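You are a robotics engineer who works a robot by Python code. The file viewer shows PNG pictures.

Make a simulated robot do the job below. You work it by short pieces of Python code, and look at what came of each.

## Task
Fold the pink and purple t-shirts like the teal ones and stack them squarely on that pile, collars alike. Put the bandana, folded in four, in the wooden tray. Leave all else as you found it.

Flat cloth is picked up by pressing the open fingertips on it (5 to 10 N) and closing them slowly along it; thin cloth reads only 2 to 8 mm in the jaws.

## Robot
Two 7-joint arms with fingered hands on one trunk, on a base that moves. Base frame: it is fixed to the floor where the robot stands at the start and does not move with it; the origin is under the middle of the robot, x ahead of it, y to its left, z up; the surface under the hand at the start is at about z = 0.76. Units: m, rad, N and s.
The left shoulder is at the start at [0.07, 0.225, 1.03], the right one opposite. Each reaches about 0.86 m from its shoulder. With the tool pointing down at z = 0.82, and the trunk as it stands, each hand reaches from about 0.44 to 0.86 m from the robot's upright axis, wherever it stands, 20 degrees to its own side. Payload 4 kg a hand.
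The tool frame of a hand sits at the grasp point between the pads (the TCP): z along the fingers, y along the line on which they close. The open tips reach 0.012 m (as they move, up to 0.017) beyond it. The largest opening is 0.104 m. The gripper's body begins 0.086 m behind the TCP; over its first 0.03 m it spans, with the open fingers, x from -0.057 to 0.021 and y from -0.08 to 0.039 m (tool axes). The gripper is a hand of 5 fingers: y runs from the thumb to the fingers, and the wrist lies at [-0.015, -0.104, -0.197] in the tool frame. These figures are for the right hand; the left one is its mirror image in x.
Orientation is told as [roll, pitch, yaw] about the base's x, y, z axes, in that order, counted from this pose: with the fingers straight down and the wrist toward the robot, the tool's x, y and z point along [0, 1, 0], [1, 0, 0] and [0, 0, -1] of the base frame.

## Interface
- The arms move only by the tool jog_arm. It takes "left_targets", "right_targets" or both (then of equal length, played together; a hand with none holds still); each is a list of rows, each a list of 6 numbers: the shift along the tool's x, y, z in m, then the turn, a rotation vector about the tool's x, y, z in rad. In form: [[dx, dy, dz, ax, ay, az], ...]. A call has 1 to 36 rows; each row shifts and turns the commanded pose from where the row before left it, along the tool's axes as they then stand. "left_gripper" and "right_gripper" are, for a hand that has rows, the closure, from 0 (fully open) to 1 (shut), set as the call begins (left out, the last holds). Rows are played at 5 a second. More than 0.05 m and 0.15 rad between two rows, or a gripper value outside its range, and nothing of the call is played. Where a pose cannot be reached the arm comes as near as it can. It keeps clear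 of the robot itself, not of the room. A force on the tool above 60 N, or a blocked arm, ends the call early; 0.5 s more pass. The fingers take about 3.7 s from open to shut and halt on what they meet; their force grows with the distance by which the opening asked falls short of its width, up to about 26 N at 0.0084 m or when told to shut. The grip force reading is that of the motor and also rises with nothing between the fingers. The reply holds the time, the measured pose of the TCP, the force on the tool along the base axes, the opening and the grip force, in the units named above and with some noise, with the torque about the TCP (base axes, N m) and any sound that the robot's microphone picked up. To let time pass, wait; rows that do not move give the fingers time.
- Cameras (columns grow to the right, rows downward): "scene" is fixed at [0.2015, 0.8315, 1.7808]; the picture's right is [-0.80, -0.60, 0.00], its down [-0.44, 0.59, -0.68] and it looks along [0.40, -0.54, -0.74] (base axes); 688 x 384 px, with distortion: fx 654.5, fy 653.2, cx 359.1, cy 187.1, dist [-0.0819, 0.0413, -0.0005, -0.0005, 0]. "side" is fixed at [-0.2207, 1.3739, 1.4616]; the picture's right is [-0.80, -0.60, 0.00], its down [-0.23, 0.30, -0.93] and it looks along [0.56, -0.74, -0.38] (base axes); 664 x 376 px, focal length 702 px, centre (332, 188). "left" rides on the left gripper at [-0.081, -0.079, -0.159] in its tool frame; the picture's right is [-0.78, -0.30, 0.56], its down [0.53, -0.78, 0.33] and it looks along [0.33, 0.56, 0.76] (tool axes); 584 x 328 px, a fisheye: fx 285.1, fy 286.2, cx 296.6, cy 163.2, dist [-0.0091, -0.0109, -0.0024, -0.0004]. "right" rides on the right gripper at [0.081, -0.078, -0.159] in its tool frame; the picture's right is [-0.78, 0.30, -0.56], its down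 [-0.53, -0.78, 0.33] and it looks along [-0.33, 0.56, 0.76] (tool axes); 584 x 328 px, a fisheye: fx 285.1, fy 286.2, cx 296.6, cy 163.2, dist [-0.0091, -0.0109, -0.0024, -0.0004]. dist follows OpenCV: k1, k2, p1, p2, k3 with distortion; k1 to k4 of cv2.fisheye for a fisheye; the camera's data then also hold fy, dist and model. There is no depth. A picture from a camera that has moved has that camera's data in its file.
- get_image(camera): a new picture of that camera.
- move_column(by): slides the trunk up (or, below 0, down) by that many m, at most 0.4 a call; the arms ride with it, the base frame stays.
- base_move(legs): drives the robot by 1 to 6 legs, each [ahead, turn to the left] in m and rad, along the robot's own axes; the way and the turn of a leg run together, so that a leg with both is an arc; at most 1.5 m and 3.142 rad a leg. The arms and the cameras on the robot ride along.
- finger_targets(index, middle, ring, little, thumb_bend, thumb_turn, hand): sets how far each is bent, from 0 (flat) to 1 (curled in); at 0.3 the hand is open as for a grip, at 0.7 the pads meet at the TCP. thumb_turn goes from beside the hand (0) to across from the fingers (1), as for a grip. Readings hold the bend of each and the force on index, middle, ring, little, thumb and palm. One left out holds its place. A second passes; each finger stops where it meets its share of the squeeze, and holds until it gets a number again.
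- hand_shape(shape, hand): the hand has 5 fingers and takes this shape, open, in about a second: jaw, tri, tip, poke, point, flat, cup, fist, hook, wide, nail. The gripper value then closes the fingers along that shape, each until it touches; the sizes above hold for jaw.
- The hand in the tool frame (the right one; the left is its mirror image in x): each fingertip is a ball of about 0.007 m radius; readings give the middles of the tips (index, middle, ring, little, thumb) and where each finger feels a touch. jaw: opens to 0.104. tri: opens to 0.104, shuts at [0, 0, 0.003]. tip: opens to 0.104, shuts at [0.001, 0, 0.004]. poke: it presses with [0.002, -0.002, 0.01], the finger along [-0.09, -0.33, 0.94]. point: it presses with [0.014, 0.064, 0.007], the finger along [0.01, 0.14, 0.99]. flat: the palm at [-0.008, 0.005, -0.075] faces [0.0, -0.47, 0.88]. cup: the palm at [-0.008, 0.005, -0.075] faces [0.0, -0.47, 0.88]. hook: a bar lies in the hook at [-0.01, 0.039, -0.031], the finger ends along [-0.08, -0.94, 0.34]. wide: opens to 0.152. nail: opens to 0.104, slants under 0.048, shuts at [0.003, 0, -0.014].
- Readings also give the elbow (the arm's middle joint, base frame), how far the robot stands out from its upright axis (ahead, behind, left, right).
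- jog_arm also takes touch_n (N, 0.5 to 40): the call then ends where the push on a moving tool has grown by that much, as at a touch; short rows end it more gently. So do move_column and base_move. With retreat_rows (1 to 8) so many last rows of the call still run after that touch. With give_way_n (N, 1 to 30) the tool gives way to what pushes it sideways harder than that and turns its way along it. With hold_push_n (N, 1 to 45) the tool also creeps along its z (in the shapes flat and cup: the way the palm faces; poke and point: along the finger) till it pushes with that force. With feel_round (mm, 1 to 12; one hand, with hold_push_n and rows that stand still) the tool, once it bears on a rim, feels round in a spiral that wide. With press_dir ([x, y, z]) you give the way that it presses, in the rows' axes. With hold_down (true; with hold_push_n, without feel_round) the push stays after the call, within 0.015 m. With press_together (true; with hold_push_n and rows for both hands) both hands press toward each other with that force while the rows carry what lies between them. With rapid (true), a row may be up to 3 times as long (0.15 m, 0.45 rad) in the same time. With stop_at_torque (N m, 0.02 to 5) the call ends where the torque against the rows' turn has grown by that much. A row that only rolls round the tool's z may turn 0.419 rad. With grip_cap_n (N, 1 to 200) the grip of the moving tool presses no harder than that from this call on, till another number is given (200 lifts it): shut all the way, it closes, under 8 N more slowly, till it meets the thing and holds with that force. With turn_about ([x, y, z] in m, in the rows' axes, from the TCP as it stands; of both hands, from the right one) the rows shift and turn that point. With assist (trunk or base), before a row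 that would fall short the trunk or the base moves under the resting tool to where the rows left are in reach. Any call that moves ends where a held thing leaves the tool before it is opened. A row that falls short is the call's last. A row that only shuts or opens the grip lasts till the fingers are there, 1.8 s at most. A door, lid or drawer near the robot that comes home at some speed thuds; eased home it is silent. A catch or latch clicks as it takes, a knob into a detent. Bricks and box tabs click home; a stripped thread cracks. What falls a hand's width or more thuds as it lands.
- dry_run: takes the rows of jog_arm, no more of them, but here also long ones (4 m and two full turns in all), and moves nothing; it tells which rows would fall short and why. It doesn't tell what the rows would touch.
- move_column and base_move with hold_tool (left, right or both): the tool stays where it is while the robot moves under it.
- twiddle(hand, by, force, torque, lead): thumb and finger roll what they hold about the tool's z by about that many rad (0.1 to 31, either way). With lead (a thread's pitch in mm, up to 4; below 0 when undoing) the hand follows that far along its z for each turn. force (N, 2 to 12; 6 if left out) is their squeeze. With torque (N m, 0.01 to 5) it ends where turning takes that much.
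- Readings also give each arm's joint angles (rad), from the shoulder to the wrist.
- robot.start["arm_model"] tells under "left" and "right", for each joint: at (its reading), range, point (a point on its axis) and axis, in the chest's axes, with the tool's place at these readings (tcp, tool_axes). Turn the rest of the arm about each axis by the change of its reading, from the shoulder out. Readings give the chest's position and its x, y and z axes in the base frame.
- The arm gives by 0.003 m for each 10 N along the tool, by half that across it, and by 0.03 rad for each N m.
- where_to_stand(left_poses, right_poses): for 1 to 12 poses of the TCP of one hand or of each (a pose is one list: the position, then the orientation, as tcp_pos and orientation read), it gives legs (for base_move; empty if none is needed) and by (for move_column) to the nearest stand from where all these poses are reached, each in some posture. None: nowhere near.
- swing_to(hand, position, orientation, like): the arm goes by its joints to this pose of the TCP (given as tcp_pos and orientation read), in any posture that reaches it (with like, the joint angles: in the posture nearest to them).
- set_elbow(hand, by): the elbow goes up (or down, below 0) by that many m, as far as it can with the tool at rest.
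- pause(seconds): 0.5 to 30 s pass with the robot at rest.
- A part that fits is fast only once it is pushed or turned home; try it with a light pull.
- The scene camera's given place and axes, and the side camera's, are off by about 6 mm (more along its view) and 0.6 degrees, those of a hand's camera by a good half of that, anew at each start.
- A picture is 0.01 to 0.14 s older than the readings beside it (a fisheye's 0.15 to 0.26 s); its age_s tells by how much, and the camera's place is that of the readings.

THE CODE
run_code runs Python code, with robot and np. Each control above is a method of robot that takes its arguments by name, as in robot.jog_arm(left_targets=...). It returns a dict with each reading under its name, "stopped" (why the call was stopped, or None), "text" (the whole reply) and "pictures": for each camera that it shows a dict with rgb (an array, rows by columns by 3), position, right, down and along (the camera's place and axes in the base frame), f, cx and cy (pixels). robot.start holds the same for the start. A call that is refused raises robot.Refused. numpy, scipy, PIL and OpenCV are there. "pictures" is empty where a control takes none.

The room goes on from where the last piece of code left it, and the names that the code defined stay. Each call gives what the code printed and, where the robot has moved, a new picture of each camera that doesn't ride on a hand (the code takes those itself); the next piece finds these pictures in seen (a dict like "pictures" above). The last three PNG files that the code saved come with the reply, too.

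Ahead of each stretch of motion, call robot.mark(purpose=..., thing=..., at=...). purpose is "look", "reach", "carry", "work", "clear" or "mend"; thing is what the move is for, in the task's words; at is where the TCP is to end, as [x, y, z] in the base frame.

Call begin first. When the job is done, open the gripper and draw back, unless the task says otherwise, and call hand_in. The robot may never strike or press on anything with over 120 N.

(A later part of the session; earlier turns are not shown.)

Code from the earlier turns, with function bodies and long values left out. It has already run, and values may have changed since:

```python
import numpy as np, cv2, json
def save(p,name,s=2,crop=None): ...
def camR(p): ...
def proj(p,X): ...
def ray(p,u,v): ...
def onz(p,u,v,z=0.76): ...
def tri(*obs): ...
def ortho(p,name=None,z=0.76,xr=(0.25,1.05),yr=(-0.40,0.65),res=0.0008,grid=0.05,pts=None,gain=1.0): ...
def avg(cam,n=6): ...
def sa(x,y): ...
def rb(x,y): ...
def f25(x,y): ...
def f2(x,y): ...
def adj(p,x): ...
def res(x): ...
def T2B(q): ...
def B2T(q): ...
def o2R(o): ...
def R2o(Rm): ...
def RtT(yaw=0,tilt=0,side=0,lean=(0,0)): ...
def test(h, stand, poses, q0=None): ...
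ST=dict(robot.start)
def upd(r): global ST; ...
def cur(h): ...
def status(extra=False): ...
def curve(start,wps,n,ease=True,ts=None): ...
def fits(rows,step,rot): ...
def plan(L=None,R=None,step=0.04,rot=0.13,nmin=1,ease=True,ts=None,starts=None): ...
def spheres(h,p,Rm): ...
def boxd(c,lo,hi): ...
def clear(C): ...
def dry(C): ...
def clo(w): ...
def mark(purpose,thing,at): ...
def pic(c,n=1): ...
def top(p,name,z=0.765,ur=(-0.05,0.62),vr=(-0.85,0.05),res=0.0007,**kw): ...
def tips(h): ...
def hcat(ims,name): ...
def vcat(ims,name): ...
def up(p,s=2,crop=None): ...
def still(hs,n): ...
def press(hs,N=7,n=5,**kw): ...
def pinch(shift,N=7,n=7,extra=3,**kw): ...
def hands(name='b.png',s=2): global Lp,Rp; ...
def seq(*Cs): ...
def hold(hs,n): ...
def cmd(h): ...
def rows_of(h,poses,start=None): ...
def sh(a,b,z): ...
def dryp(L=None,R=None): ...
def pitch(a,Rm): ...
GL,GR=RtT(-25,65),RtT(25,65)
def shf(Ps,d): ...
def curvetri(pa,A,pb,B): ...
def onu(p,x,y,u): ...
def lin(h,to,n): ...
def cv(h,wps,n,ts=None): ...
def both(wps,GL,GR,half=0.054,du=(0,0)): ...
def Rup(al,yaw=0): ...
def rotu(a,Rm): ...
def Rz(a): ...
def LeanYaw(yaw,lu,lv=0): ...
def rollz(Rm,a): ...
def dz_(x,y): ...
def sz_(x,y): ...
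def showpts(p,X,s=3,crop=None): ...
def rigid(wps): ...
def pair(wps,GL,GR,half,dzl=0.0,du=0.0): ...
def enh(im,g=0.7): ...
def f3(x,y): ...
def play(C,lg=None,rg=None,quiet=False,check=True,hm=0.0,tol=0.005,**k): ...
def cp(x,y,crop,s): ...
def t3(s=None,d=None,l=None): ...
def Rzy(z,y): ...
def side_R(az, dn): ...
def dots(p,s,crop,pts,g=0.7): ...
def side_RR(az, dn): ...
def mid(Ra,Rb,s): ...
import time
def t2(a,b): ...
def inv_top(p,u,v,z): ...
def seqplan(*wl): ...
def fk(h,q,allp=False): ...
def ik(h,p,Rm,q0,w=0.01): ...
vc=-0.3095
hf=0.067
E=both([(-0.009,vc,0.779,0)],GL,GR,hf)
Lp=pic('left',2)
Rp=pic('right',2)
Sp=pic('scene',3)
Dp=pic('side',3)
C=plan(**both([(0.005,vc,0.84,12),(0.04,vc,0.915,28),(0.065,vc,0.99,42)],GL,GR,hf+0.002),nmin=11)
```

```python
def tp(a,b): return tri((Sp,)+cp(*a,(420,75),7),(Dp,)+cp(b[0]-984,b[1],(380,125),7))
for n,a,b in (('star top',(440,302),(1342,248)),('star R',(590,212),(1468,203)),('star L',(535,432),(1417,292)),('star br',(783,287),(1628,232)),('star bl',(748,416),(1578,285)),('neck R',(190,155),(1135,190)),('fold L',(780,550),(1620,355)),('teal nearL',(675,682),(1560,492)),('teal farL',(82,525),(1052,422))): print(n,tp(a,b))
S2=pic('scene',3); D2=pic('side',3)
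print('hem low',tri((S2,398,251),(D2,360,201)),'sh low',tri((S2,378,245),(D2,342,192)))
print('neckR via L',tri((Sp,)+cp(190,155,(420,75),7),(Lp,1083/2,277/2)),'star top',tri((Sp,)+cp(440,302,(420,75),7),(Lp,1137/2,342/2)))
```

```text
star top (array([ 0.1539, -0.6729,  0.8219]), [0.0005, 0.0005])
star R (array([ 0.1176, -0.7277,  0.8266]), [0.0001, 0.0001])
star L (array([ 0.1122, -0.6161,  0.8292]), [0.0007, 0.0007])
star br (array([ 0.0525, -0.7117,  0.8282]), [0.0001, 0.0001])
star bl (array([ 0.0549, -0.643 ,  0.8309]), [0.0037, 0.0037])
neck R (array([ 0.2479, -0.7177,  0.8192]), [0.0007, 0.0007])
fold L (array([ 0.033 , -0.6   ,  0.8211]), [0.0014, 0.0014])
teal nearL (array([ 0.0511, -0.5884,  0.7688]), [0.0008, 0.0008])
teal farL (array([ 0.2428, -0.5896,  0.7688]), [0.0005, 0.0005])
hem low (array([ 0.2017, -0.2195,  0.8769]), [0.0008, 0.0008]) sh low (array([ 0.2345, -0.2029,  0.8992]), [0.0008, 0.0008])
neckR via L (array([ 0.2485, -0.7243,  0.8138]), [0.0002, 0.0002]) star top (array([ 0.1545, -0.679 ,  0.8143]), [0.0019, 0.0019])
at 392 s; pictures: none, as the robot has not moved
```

```python
vp=-0.676; h2=hf+0.002
W1=both([(0.19,-0.50,1.055,41),(0.205,vp,1.048,36),(0.225,vp,1.028,26)],GL,GR,h2)
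W2=both([(0.222,vp,1.0,18),(0.19,vp,0.978,14),(0.14,vp,0.944,11),(0.097,vp,0.897,9),(0.071,vp,0.854,8)],GL,GR,h2)
C1=plan(**W1,nmin=16); C2=plan(**W2,nmin=14,starts={h:C1[h][-1] for h in C1})
print(clear(C1),clear(C2)); al=seq(C1,C2); print(len(al['left']),dryp(al['left'],al['right']))
play(C1); time.sleep(1.0)
S2=pic('scene',3); D2=pic('side',3); hands(); hcat([enh(up(S2,5,(390,30,570,200))),enh(up(D2,6,(350,60,510,210)))],'z2.png')
```

```text
{'left': {'shelf': np.float64(0.035), 'wall': np.float64(0.325), 'table': np.float64(0.262)}, 'right': {'shelf': np.float64(0.035), 'wall': np.float64(0.325), 'table': np.float64(0.262)}, 'hands': np.float64(0.083)} {'left': {'shelf': np.float64(0.037), 'wall': np.float64(0.327), 'table': np.float64(0.067)}, 'right': {'shelf': np.float64(0.037), 'wall': np.float64(0.327), 'table': np.float64(0.067)}, 'hands': np.float64(0.085)}
32 left hand would fall short: row 31, 32 (row 31: the arm would meet the robot's body; short by 0.014 m and 0.0 rad; the last pose is in reach with the trunk moved by -0.35 m; with assist the robot looks for a place from which the rows are in reach)
t 400.3 stopped None base [-0.421 -0.324] hd 0.4 chest z 1.1998
  left [ 0.2237 -0.6075  1.0297] rpy [-14. -40. -13.] F [ 1.4 -2.9 -1.3] open 0.0 grip 26.0 ff [0.1, 0.0, 0.1, 0.0, 0.1, 0.0] elb [-0.05 -0.2   1.12]
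  right [ 0.2248 -0.7454  1.0282] rpy [ 14. -40.  14.] F [1.7 1.4 2.7] open 0.0 grip 26.1 ff [0.1, 0.0, 0.1, 0.1, 0.0, 0.0] elb [-0.23 -0.77  0.98]
at 402 s; pictures: scene, side, b.png, z2.png
```

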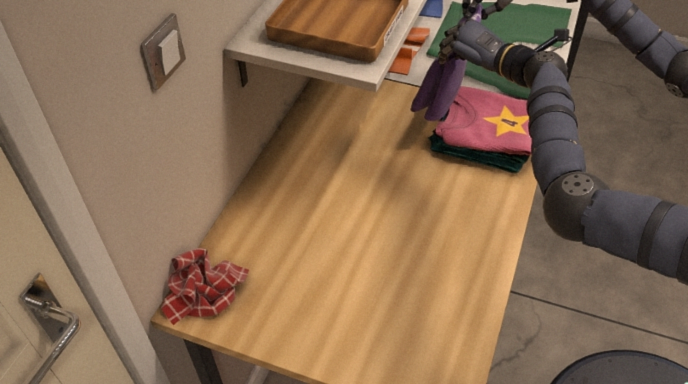

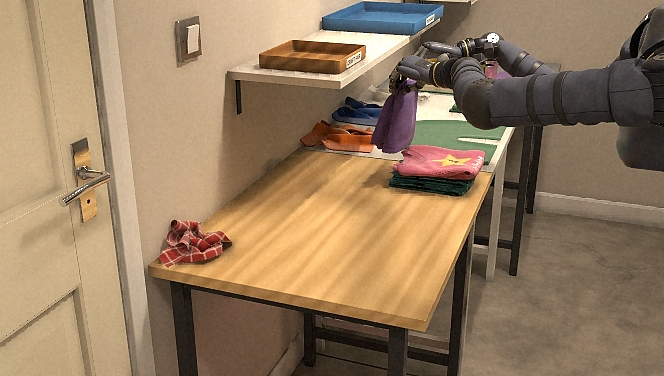

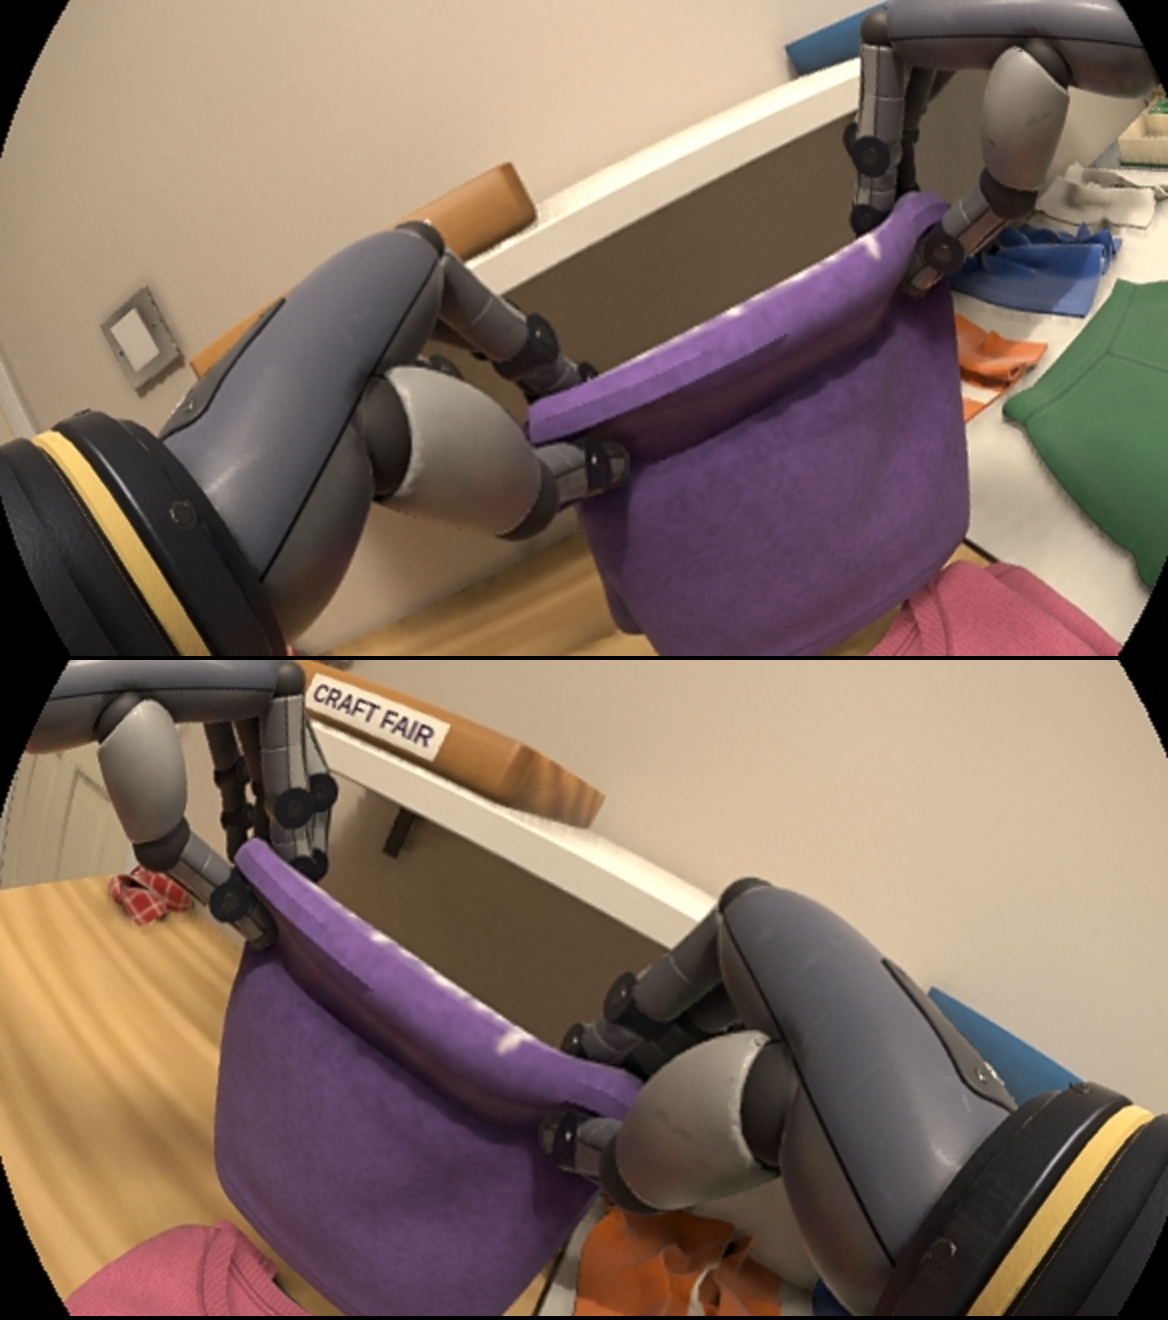

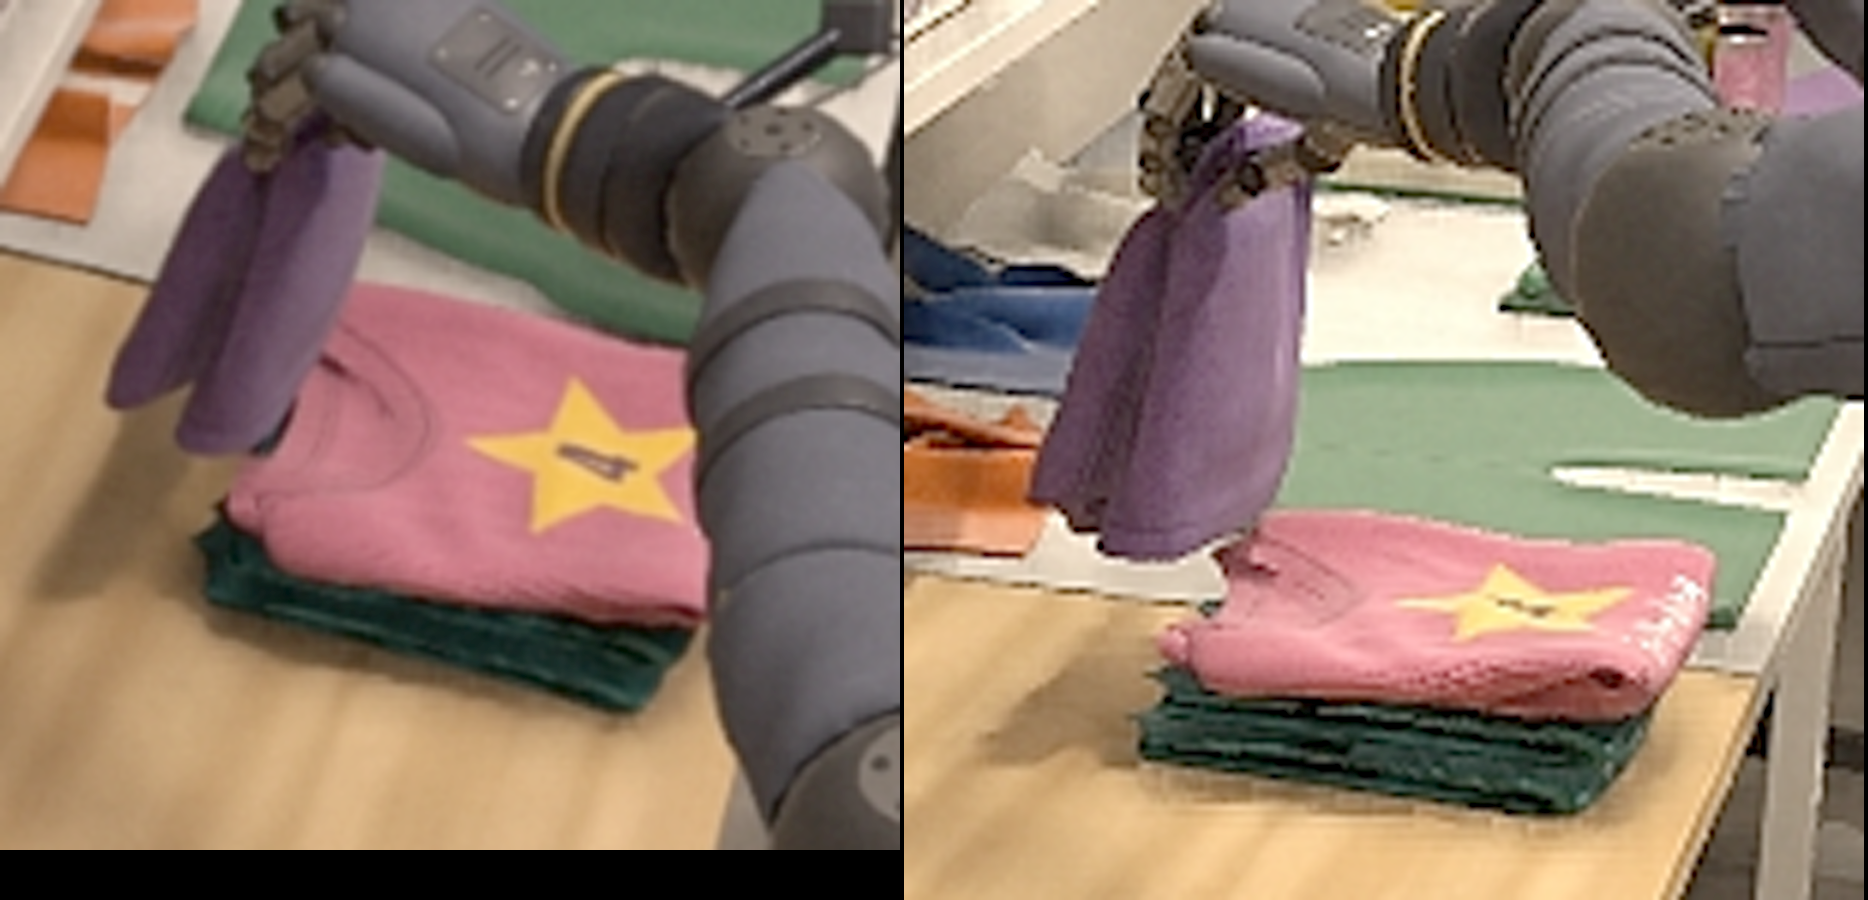

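```python
status(True)
print('hem L',tri((S2,)+cp(180,442,(390,30),5),(D2,)+cp(1100-904,548,(350,60),6)))
print('sh L',tri((S2,)+cp(110,403,(390,30),5),(D2,)+cp(1032-904,498,(350,60),6)))
def place(fanL=0,pe=8):
    W=both([(0.222,vp,1.0,18),(0.19,vp,0.978,14),(0.14,vp,0.944,12),(0.097,vp,0.897,max(pe,10)),(0.071,vp,0.854,pe)],GL,GR,h2)
    W['L']=[(p,Rz(fanL*(i+1)/5)@Rm) for i,(p,Rm) in enumerate(W['L'])]
    return plan(**W,nmin=14)
for fanL in (0,-8,-15,-22):
    for pe in (8,14):
        C=place(fanL,pe)
        e=C['left'][-1]; er=C['right'][-1]
        L=C['left']+[(e[0]+[-0.008,0.03,0.0],e[1]),(e[0]+[-0.04,0.05,0.012],e[1])]; R_=C['right']+[(er[0]+[-0.008,-0.03,0.0],er[1]),(er[0]+[-0.04,-0.05,0.012],er[1])]
        print(fanL,pe,len(C['left']),clear(C)['hands'],dryp(L,R_)[:160])
```

```text
t 400.3 stopped None base [-0.421 -0.324] hd 0.4 chest z 1.1998
  left [ 0.2237 -0.6075  1.0297] rpy [-14. -40. -13.] F [ 1.4 -2.9 -1.3] open 0.0 grip 26.0 ff [0.1, 0.0, 0.1, 0.0, 0.1, 0.0] elb [-0.05 -0.2   1.12]
     q [1.306, -0.264, -1.531, 1.077, -0.042, -0.906, 1.635] tips [[-0.0066, 0.0053, 0.0048], [0.0055, 0.0046, 0.0063], [0.0267, -0.0001, 0.0004], [0.0428, 0.0017, -0.0121], [-0.0016, -0.0118, 0.004]]
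  right [ 0.2248 -0.7454  1.0282] rpy [ 14. -40.  14.] F [1.7 1.4 2.7] open 0.0 grip 26.1 ff [0.1, 0.0, 0.1, 0.1, 0.0, 0.0] elb [-0.23 -0.77  0.98]
     q [0.426, 0.716, 0.211, 1.447, 1.475, -0.948, -0.6] tips [[0.0073, 0.0032, 0.0043], [-0.013, 0.0041, 0.0058], [-0.0271, -0.0003, -0.0002], [-0.0415, 0.0407, -0.0111], [-0.0008, -0.0144, 0.0031]]
hem L (array([ 0.261 , -0.5791,  0.865 ]), [0.0011, 0.0011])
sh L (array([ 0.2888, -0.5667,  0.8882]), [0.0006, 0.0006])
0 8 14 0.085 left hand would fall short: row 13, 14 (row 13: the arm would meet the robot's body; short by 0.014 m and 0.017 rad; another posture of the arm reaches the last
0 14 14 0.085 left hand would fall short: row 14 (row 14: the arm would meet the robot's body; short by 0.008 m and 0.0 rad; another posture of the arm reaches the last pose;
-8 8 14 0.087 every row is in reach
-8 14 14 0.087 every row is in reach
-15 8 14 0.088 every row is in reach
-15 14 14 0.088 every row is in reach
-22 8 14 0.088 every row is in reach
-22 14 14 0.088 every row is in reach
at 406 s; pictures: scene, side
```

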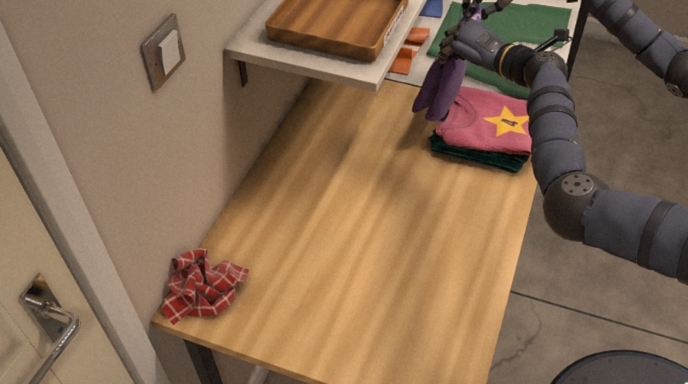

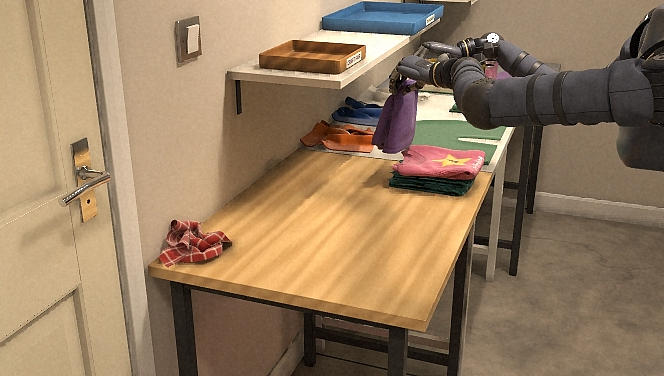

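```python
mark('carry','purple t-shirt folded',(0.07,vp-h2,0.855))
W=both([(0.208,vp-0.011,1.005,20),(0.196,vp-0.013,0.985,16),(0.166,vp-0.011,0.962,13),(0.128,vp-0.007,0.932,12),(0.093,vp-0.003,0.893,11),(0.070,vp,0.855,10)],GL,GR,h2)
fans=[0,-1,-3,-6,-9,-10]
W['L']=[(p,Rz(f)@Rm) for f,(p,Rm) in zip(fans,W['L'])]
C=plan(**W,nmin=18); print(clear(C)); play(C)
S2=pic('scene',4); D2=pic('side',3); hands(); top(S2,'z1.png',z=0.845,ur=(-0.05,0.33),vr=(-0.85,-0.48),res=0.0005); hcat([enh(up(S2,5,(390,30,570,200))),enh(up(D2,6,(350,80,510,220)))],'z2.png')
```

```text
{'left': {'shelf': np.float64(0.041), 'wall': np.float64(0.331), 'table': np.float64(0.07)}, 'right': {'shelf': np.float64(0.039), 'wall': np.float64(0.329), 'table': np.float64(0.07)}, 'hands': np.float64(0.085)}
t 409.9 stopped None base [-0.421 -0.324] hd 0.4 chest z 1.2001
  left [ 0.0706 -0.6063  0.8555] rpy [ -8. -55. -28.] F [ 0.2 -4.9  0.8] open 0.0 grip 25.7 ff [0.1, 0.1, 0.1, 0.0, 0.1, 0.1] elb [-0.14 -0.17  0.95]
  right [ 0.0704 -0.7446  0.8546] rpy [  7. -56.  18.] F [ 2.3 -0.1  1.5] open 0.0 grip 26.1 ff [0.0, 0.0, 0.0, 0.0, 0.1, 0.0] elb [-0.37 -0.66  0.89]
at 410 s; pictures: scene, side, b.png, z1.png, z2.png
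```

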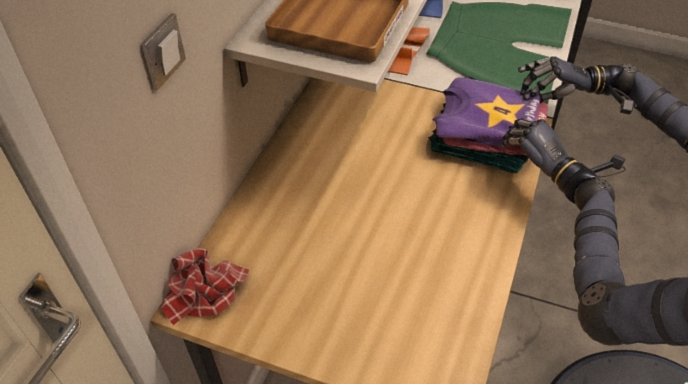

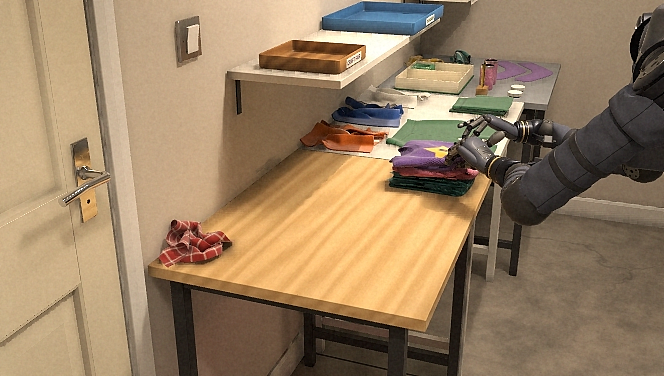

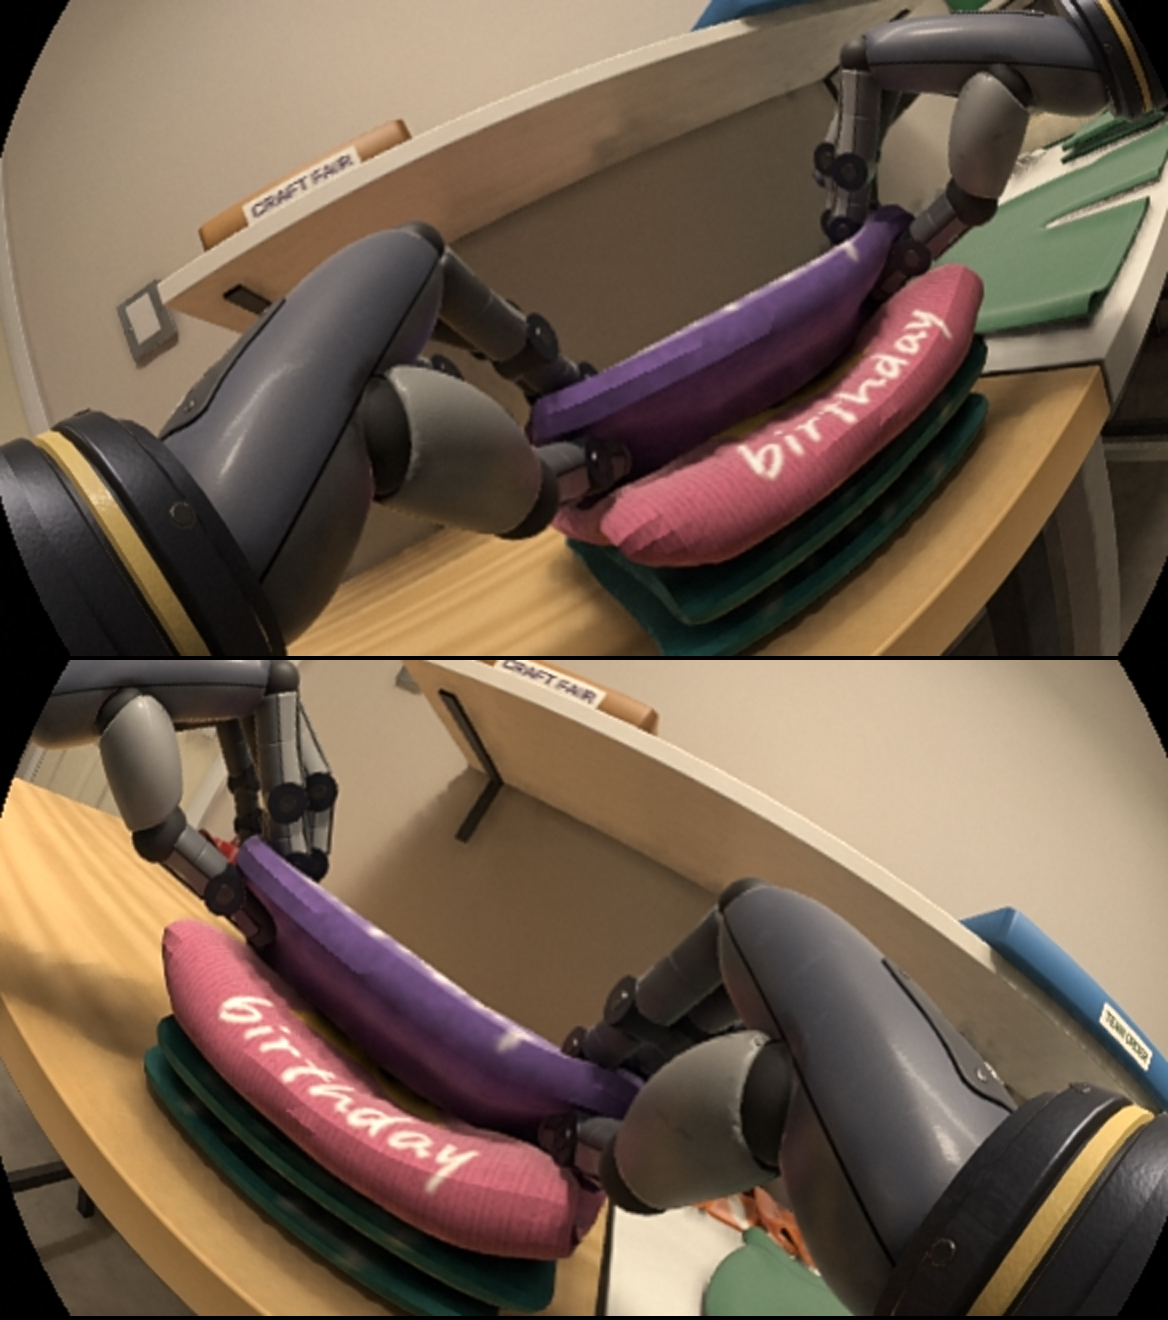

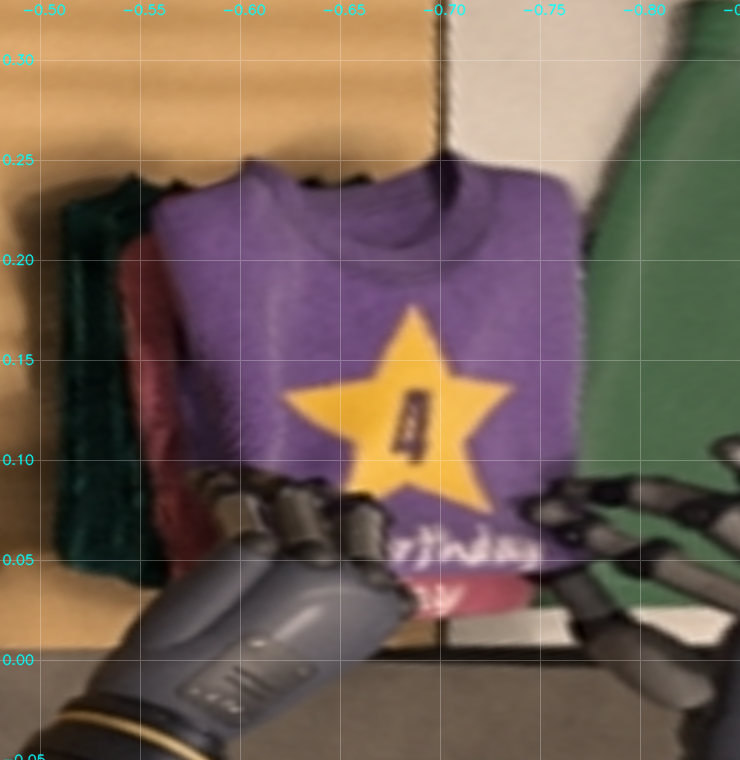

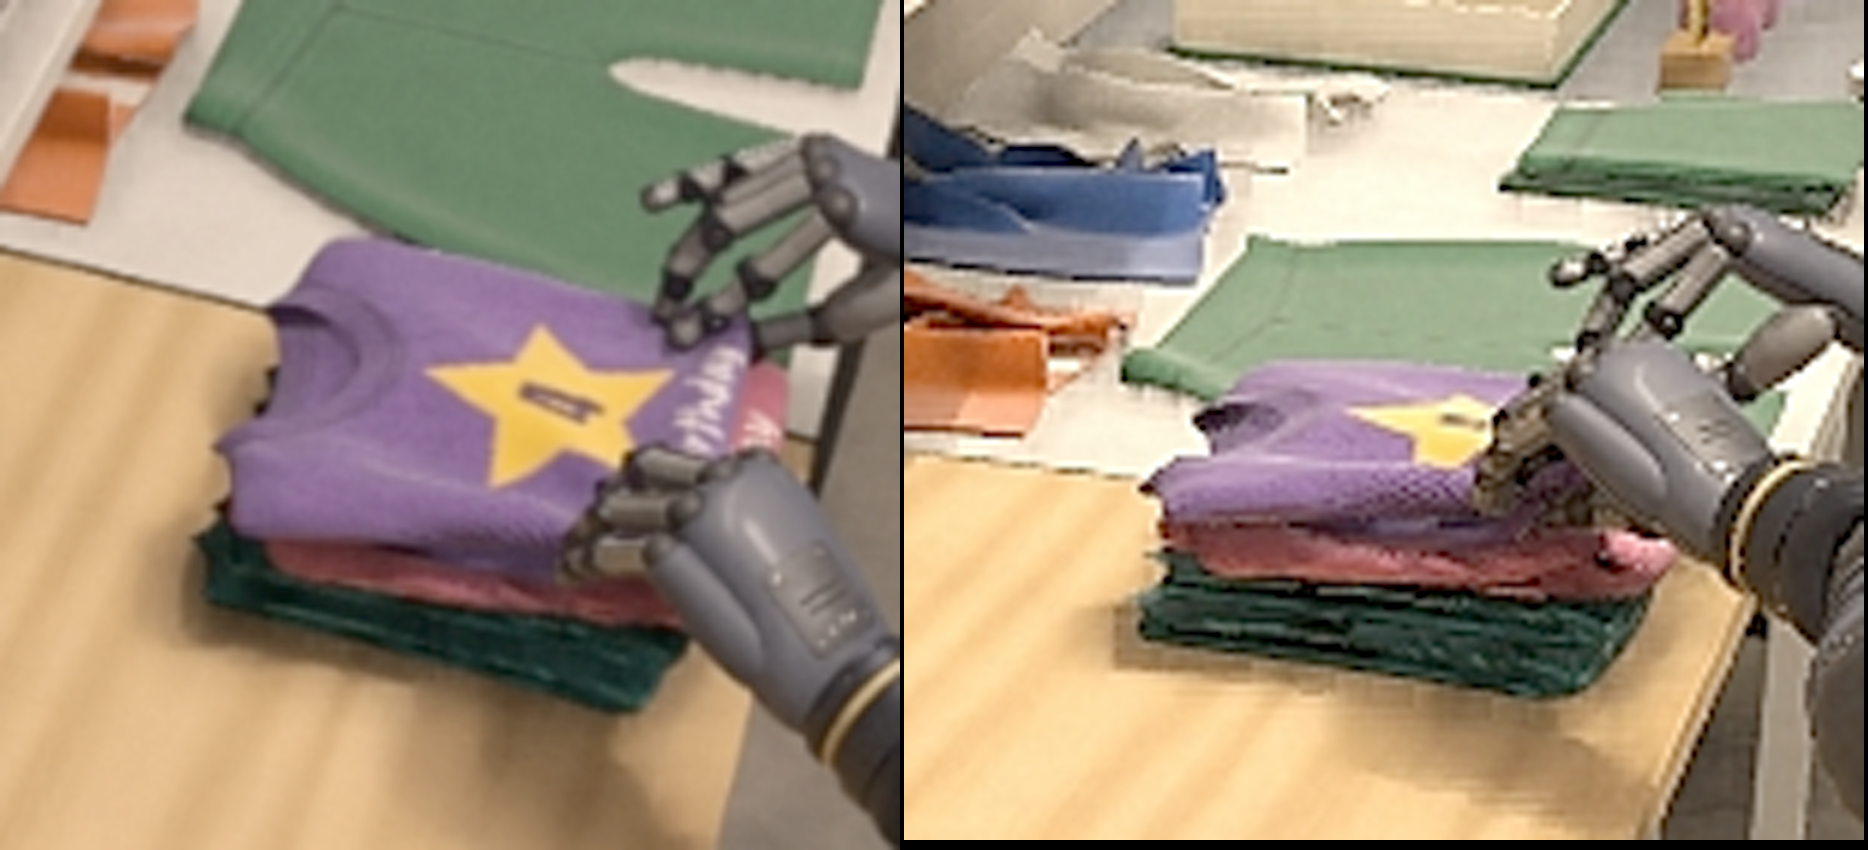

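```python
mark('clear','purple t-shirt folded',(0.03,-0.80,0.90))
pl,Rl=cur('left'); pr,Rr=cur('right')
Ca={'left':[(pl+[0,0.001*i,0.001*i],Rl) for i in (1,2,3)],'right':[(pr+[0,-0.001*i,0.001*i],Rr) for i in (1,2,3)]}
Cb=plan(L=[(pl+[-0.010,0.030,0.005],Rl),(pl+[-0.022,0.058,0.014],Rl),(pl+[-0.02,0.13,0.06],pitch(10,Rl))],
        R=[(pr+[-0.010,-0.030,0.005],Rr),(pr+[-0.024,-0.055,0.014],Rr),(pr+[-0.06,-0.06,0.07],pitch(10,Rr))],ts=[1.5,2.6,4],nmin=10,starts={h:Ca[h][-1] for h in Ca})
play(seq(Ca,Cb),lg=clo(0.03),rg=clo(0.03))
S2=pic('scene',4); D2=pic('side',3); hands(); top(S2,'z1.png',z=0.845,ur=(-0.05,0.33),vr=(-0.85,-0.48),res=0.0005); hcat([enh(up(S2,5,(390,30,570,200))),enh(up(D2,6,(350,80,510,220)))],'z2.png')
```

```text
t 413.6 stopped None base [-0.421 -0.324] hd 0.4 chest z 1.2007
  left [ 0.051  -0.4762  0.9154] rpy [-14. -47. -23.] F [ 1.  -3.3 -0.3] open 0.0316 grip 0.0 ff [0.0, 0.0, 0.0, 0.1, 0.1, 0.0] elb [-0.14 -0.03  0.96]
  right [ 0.0107 -0.805   0.9239] rpy [ 12. -46.  15.] F [ 1.3 -0.7  1.9] open 0.0316 grip 0.1 ff [0.0, 0.0, 0.1, 0.0, 0.0, 0.0] elb [-0.42 -0.72  0.93]
at 414 s; pictures: scene, side, b.png, z1.png, z2.png
```

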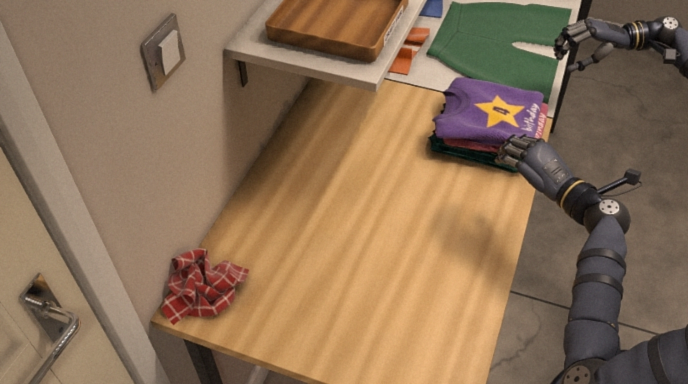

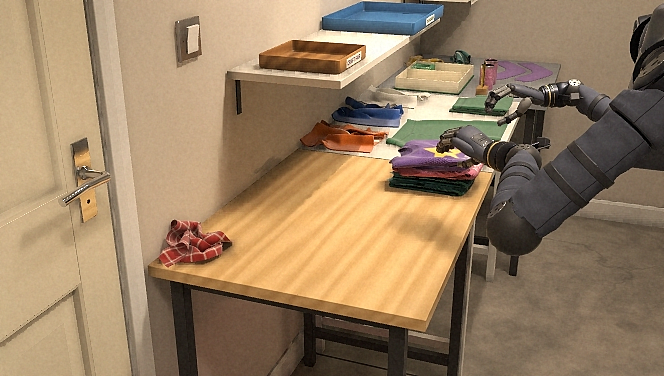

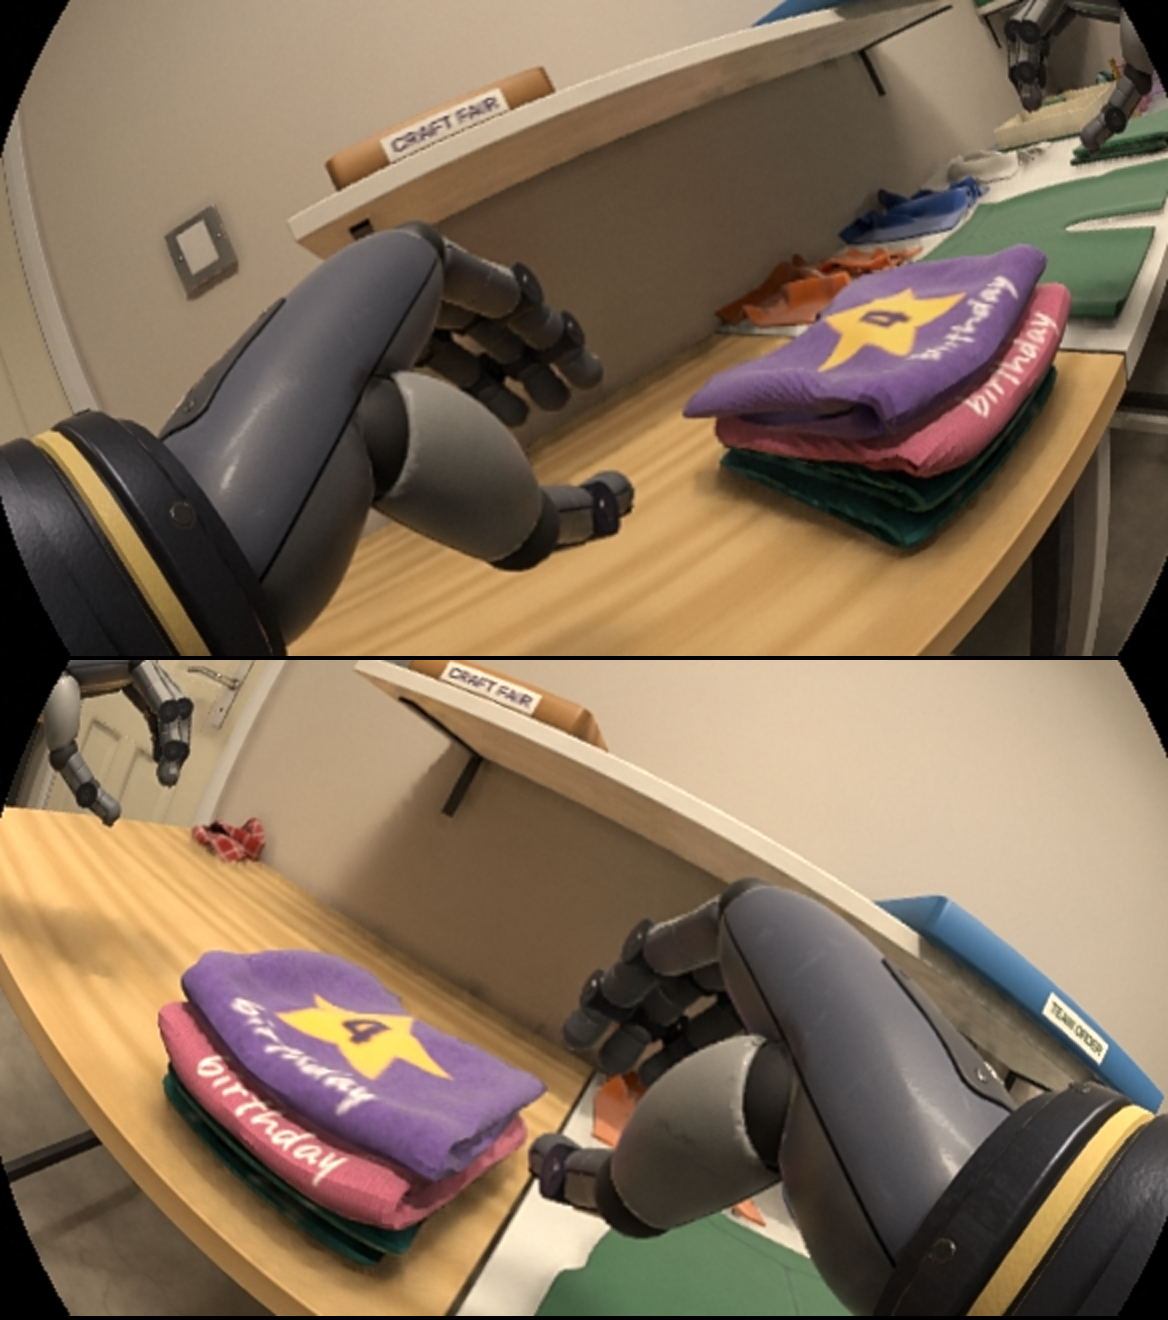

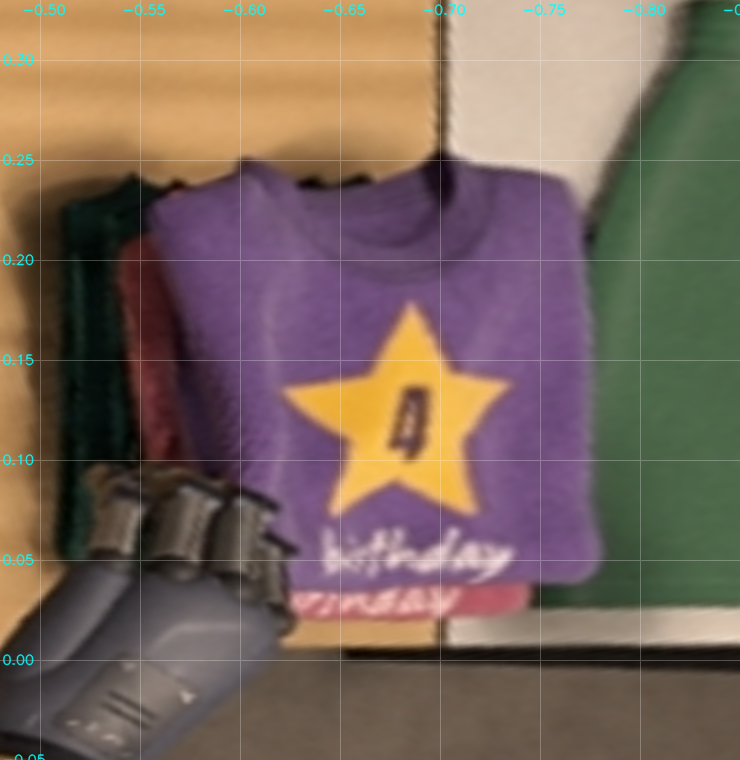

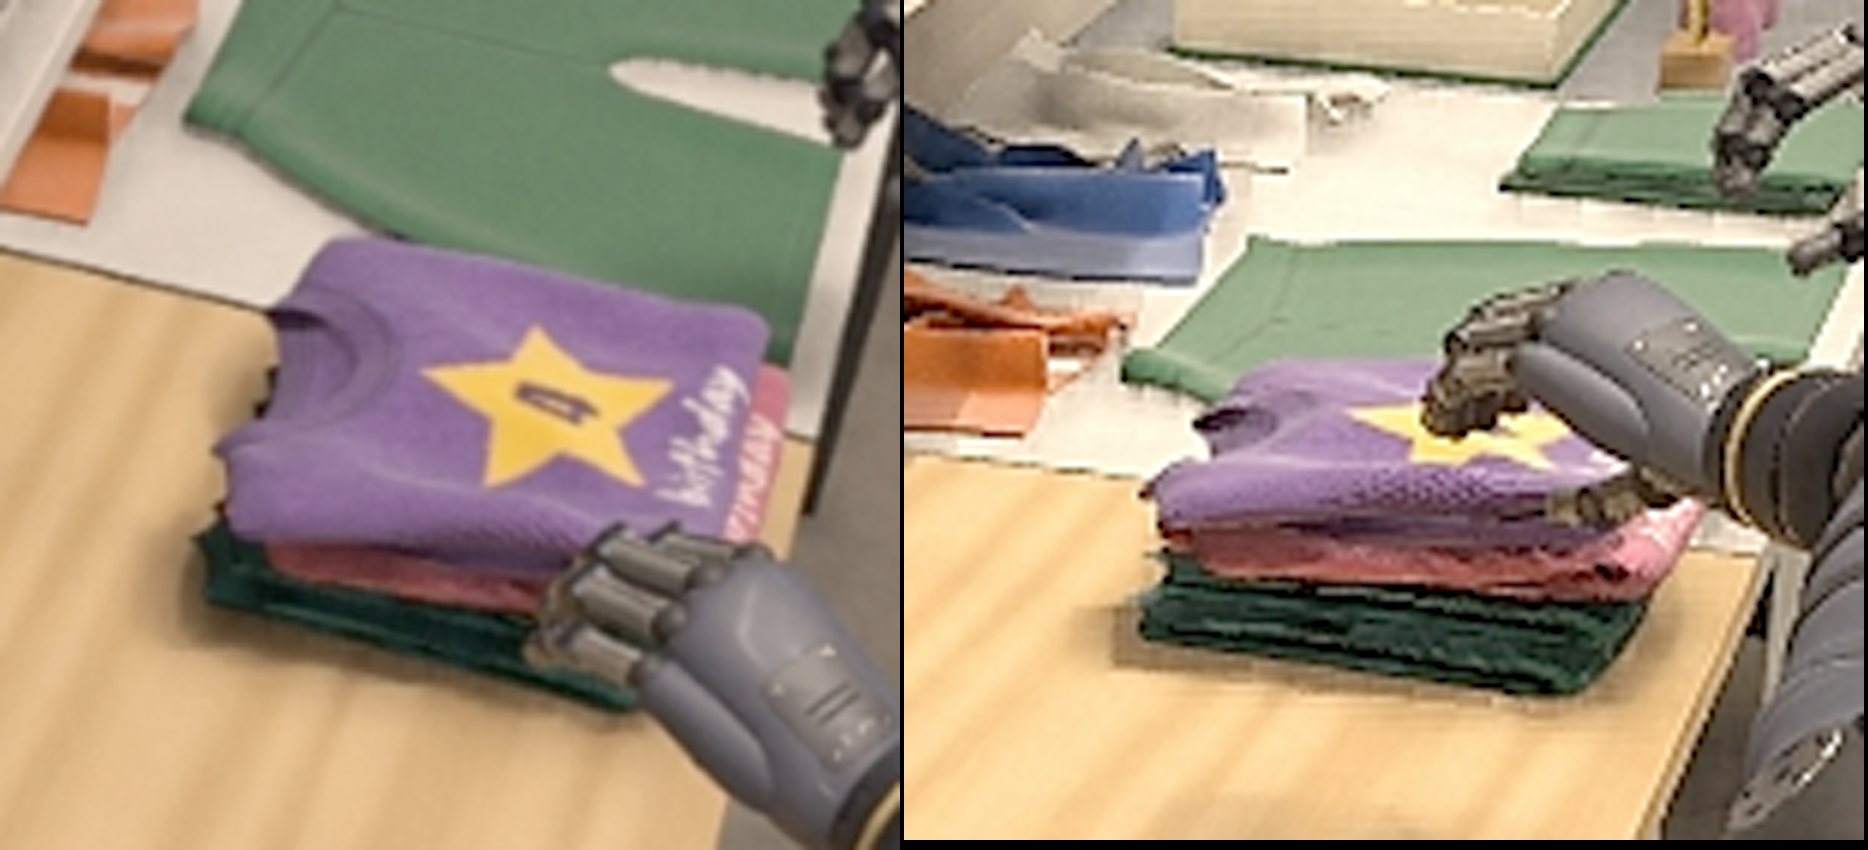

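```python
Sp=pic('scene',6); Dp=pic('side',6)
hcat([enh(up(Sp,9,(152,235,262,335)),0.75),enh(up(Dp,10,(148,200,243,290)),0.75)],'z1.png')
```

```text
at 414 s; pictures: z1.png
```

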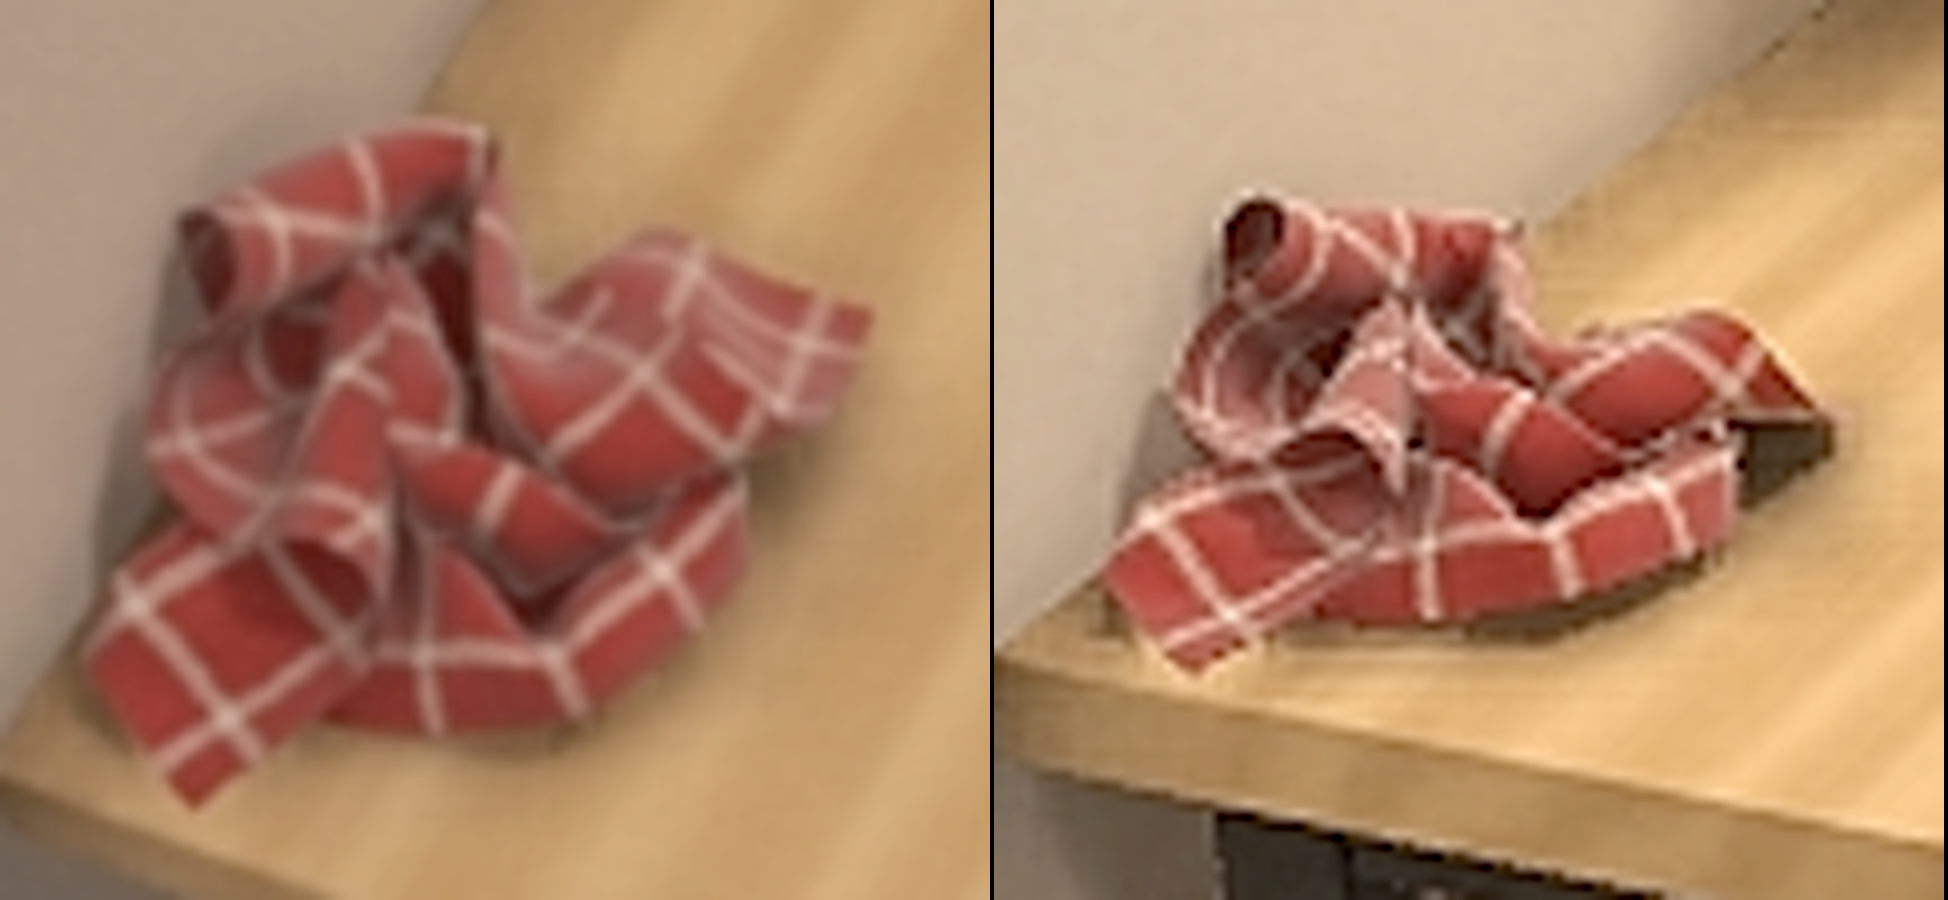

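```python
def tb(a,b): return tri((Sp,)+cp(*a,(152,235),9),(Dp,)+cp(b[0]-994,b[1],(148,200),10))
for n,a,b in (('A',(872,312),(1832,420)),('A cross',(812,348),(1790,410)),('A edge1',(820,415),(1790,415)),('A cross2',(778,405),(1730,388)),('A ridge',(695,265),(1700,315)),('A cross3',(643,372),(1660,342)),('B',(195,808),(1195,672)),('B cross',(228,722),(1232,620)),('B cross2',(128,603),(1152,520)),('B edge',(85,655),(1102,578)),('top',(205,215),(1255,200)),('top2',(490,130),(1510,225)),('near band',(742,480),(1733,445)),('mid',(385,420),(1420,380))): print(n,tb(a,b))
```

```text
A (array([ 0.4808, -0.1628,  0.7585]), [0.0026, 0.0026])
A cross (array([ 0.4821, -0.1442,  0.7696]), [0.0012, 0.0012])
A edge1 (array([ 0.469 , -0.1234,  0.7802]), [0.0021, 0.0021])
A cross2 (array([ 0.477 , -0.1173,  0.7879]), [0.0045, 0.0045])
A ridge (array([ 0.5041, -0.143 ,  0.7897]), [0.0002, 0.0002])
A cross3 (array([ 0.4958, -0.1102,  0.7995]), [0.0011, 0.0011])
B (array([ 0.5478, -0.0059,  0.762 ]), [0.0003, 0.0003])
B cross (array([ 0.5507, -0.0245,  0.7643]), [0.0004, 0.0004])
B cross2 (array([ 0.5764, -0.0352,  0.778 ]), [0.0008, 0.0008])
B edge (array([ 0.5841, -0.0265,  0.767 ]), [0.0008, 0.0008])
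top (array([ 0.5868, -0.0989,  0.8231]), [0.0002, 0.0002])
top2 (array([ 0.5571, -0.1533,  0.7983]), [0.0003, 0.0003])
near band (array([ 0.474 , -0.1035,  0.7816]), [0.0002, 0.0002])
mid (array([ 0.5406, -0.084 ,  0.7948]), [0.0018, 0.0018])
at 414 s; pictures: none, as the robot has not moved
```

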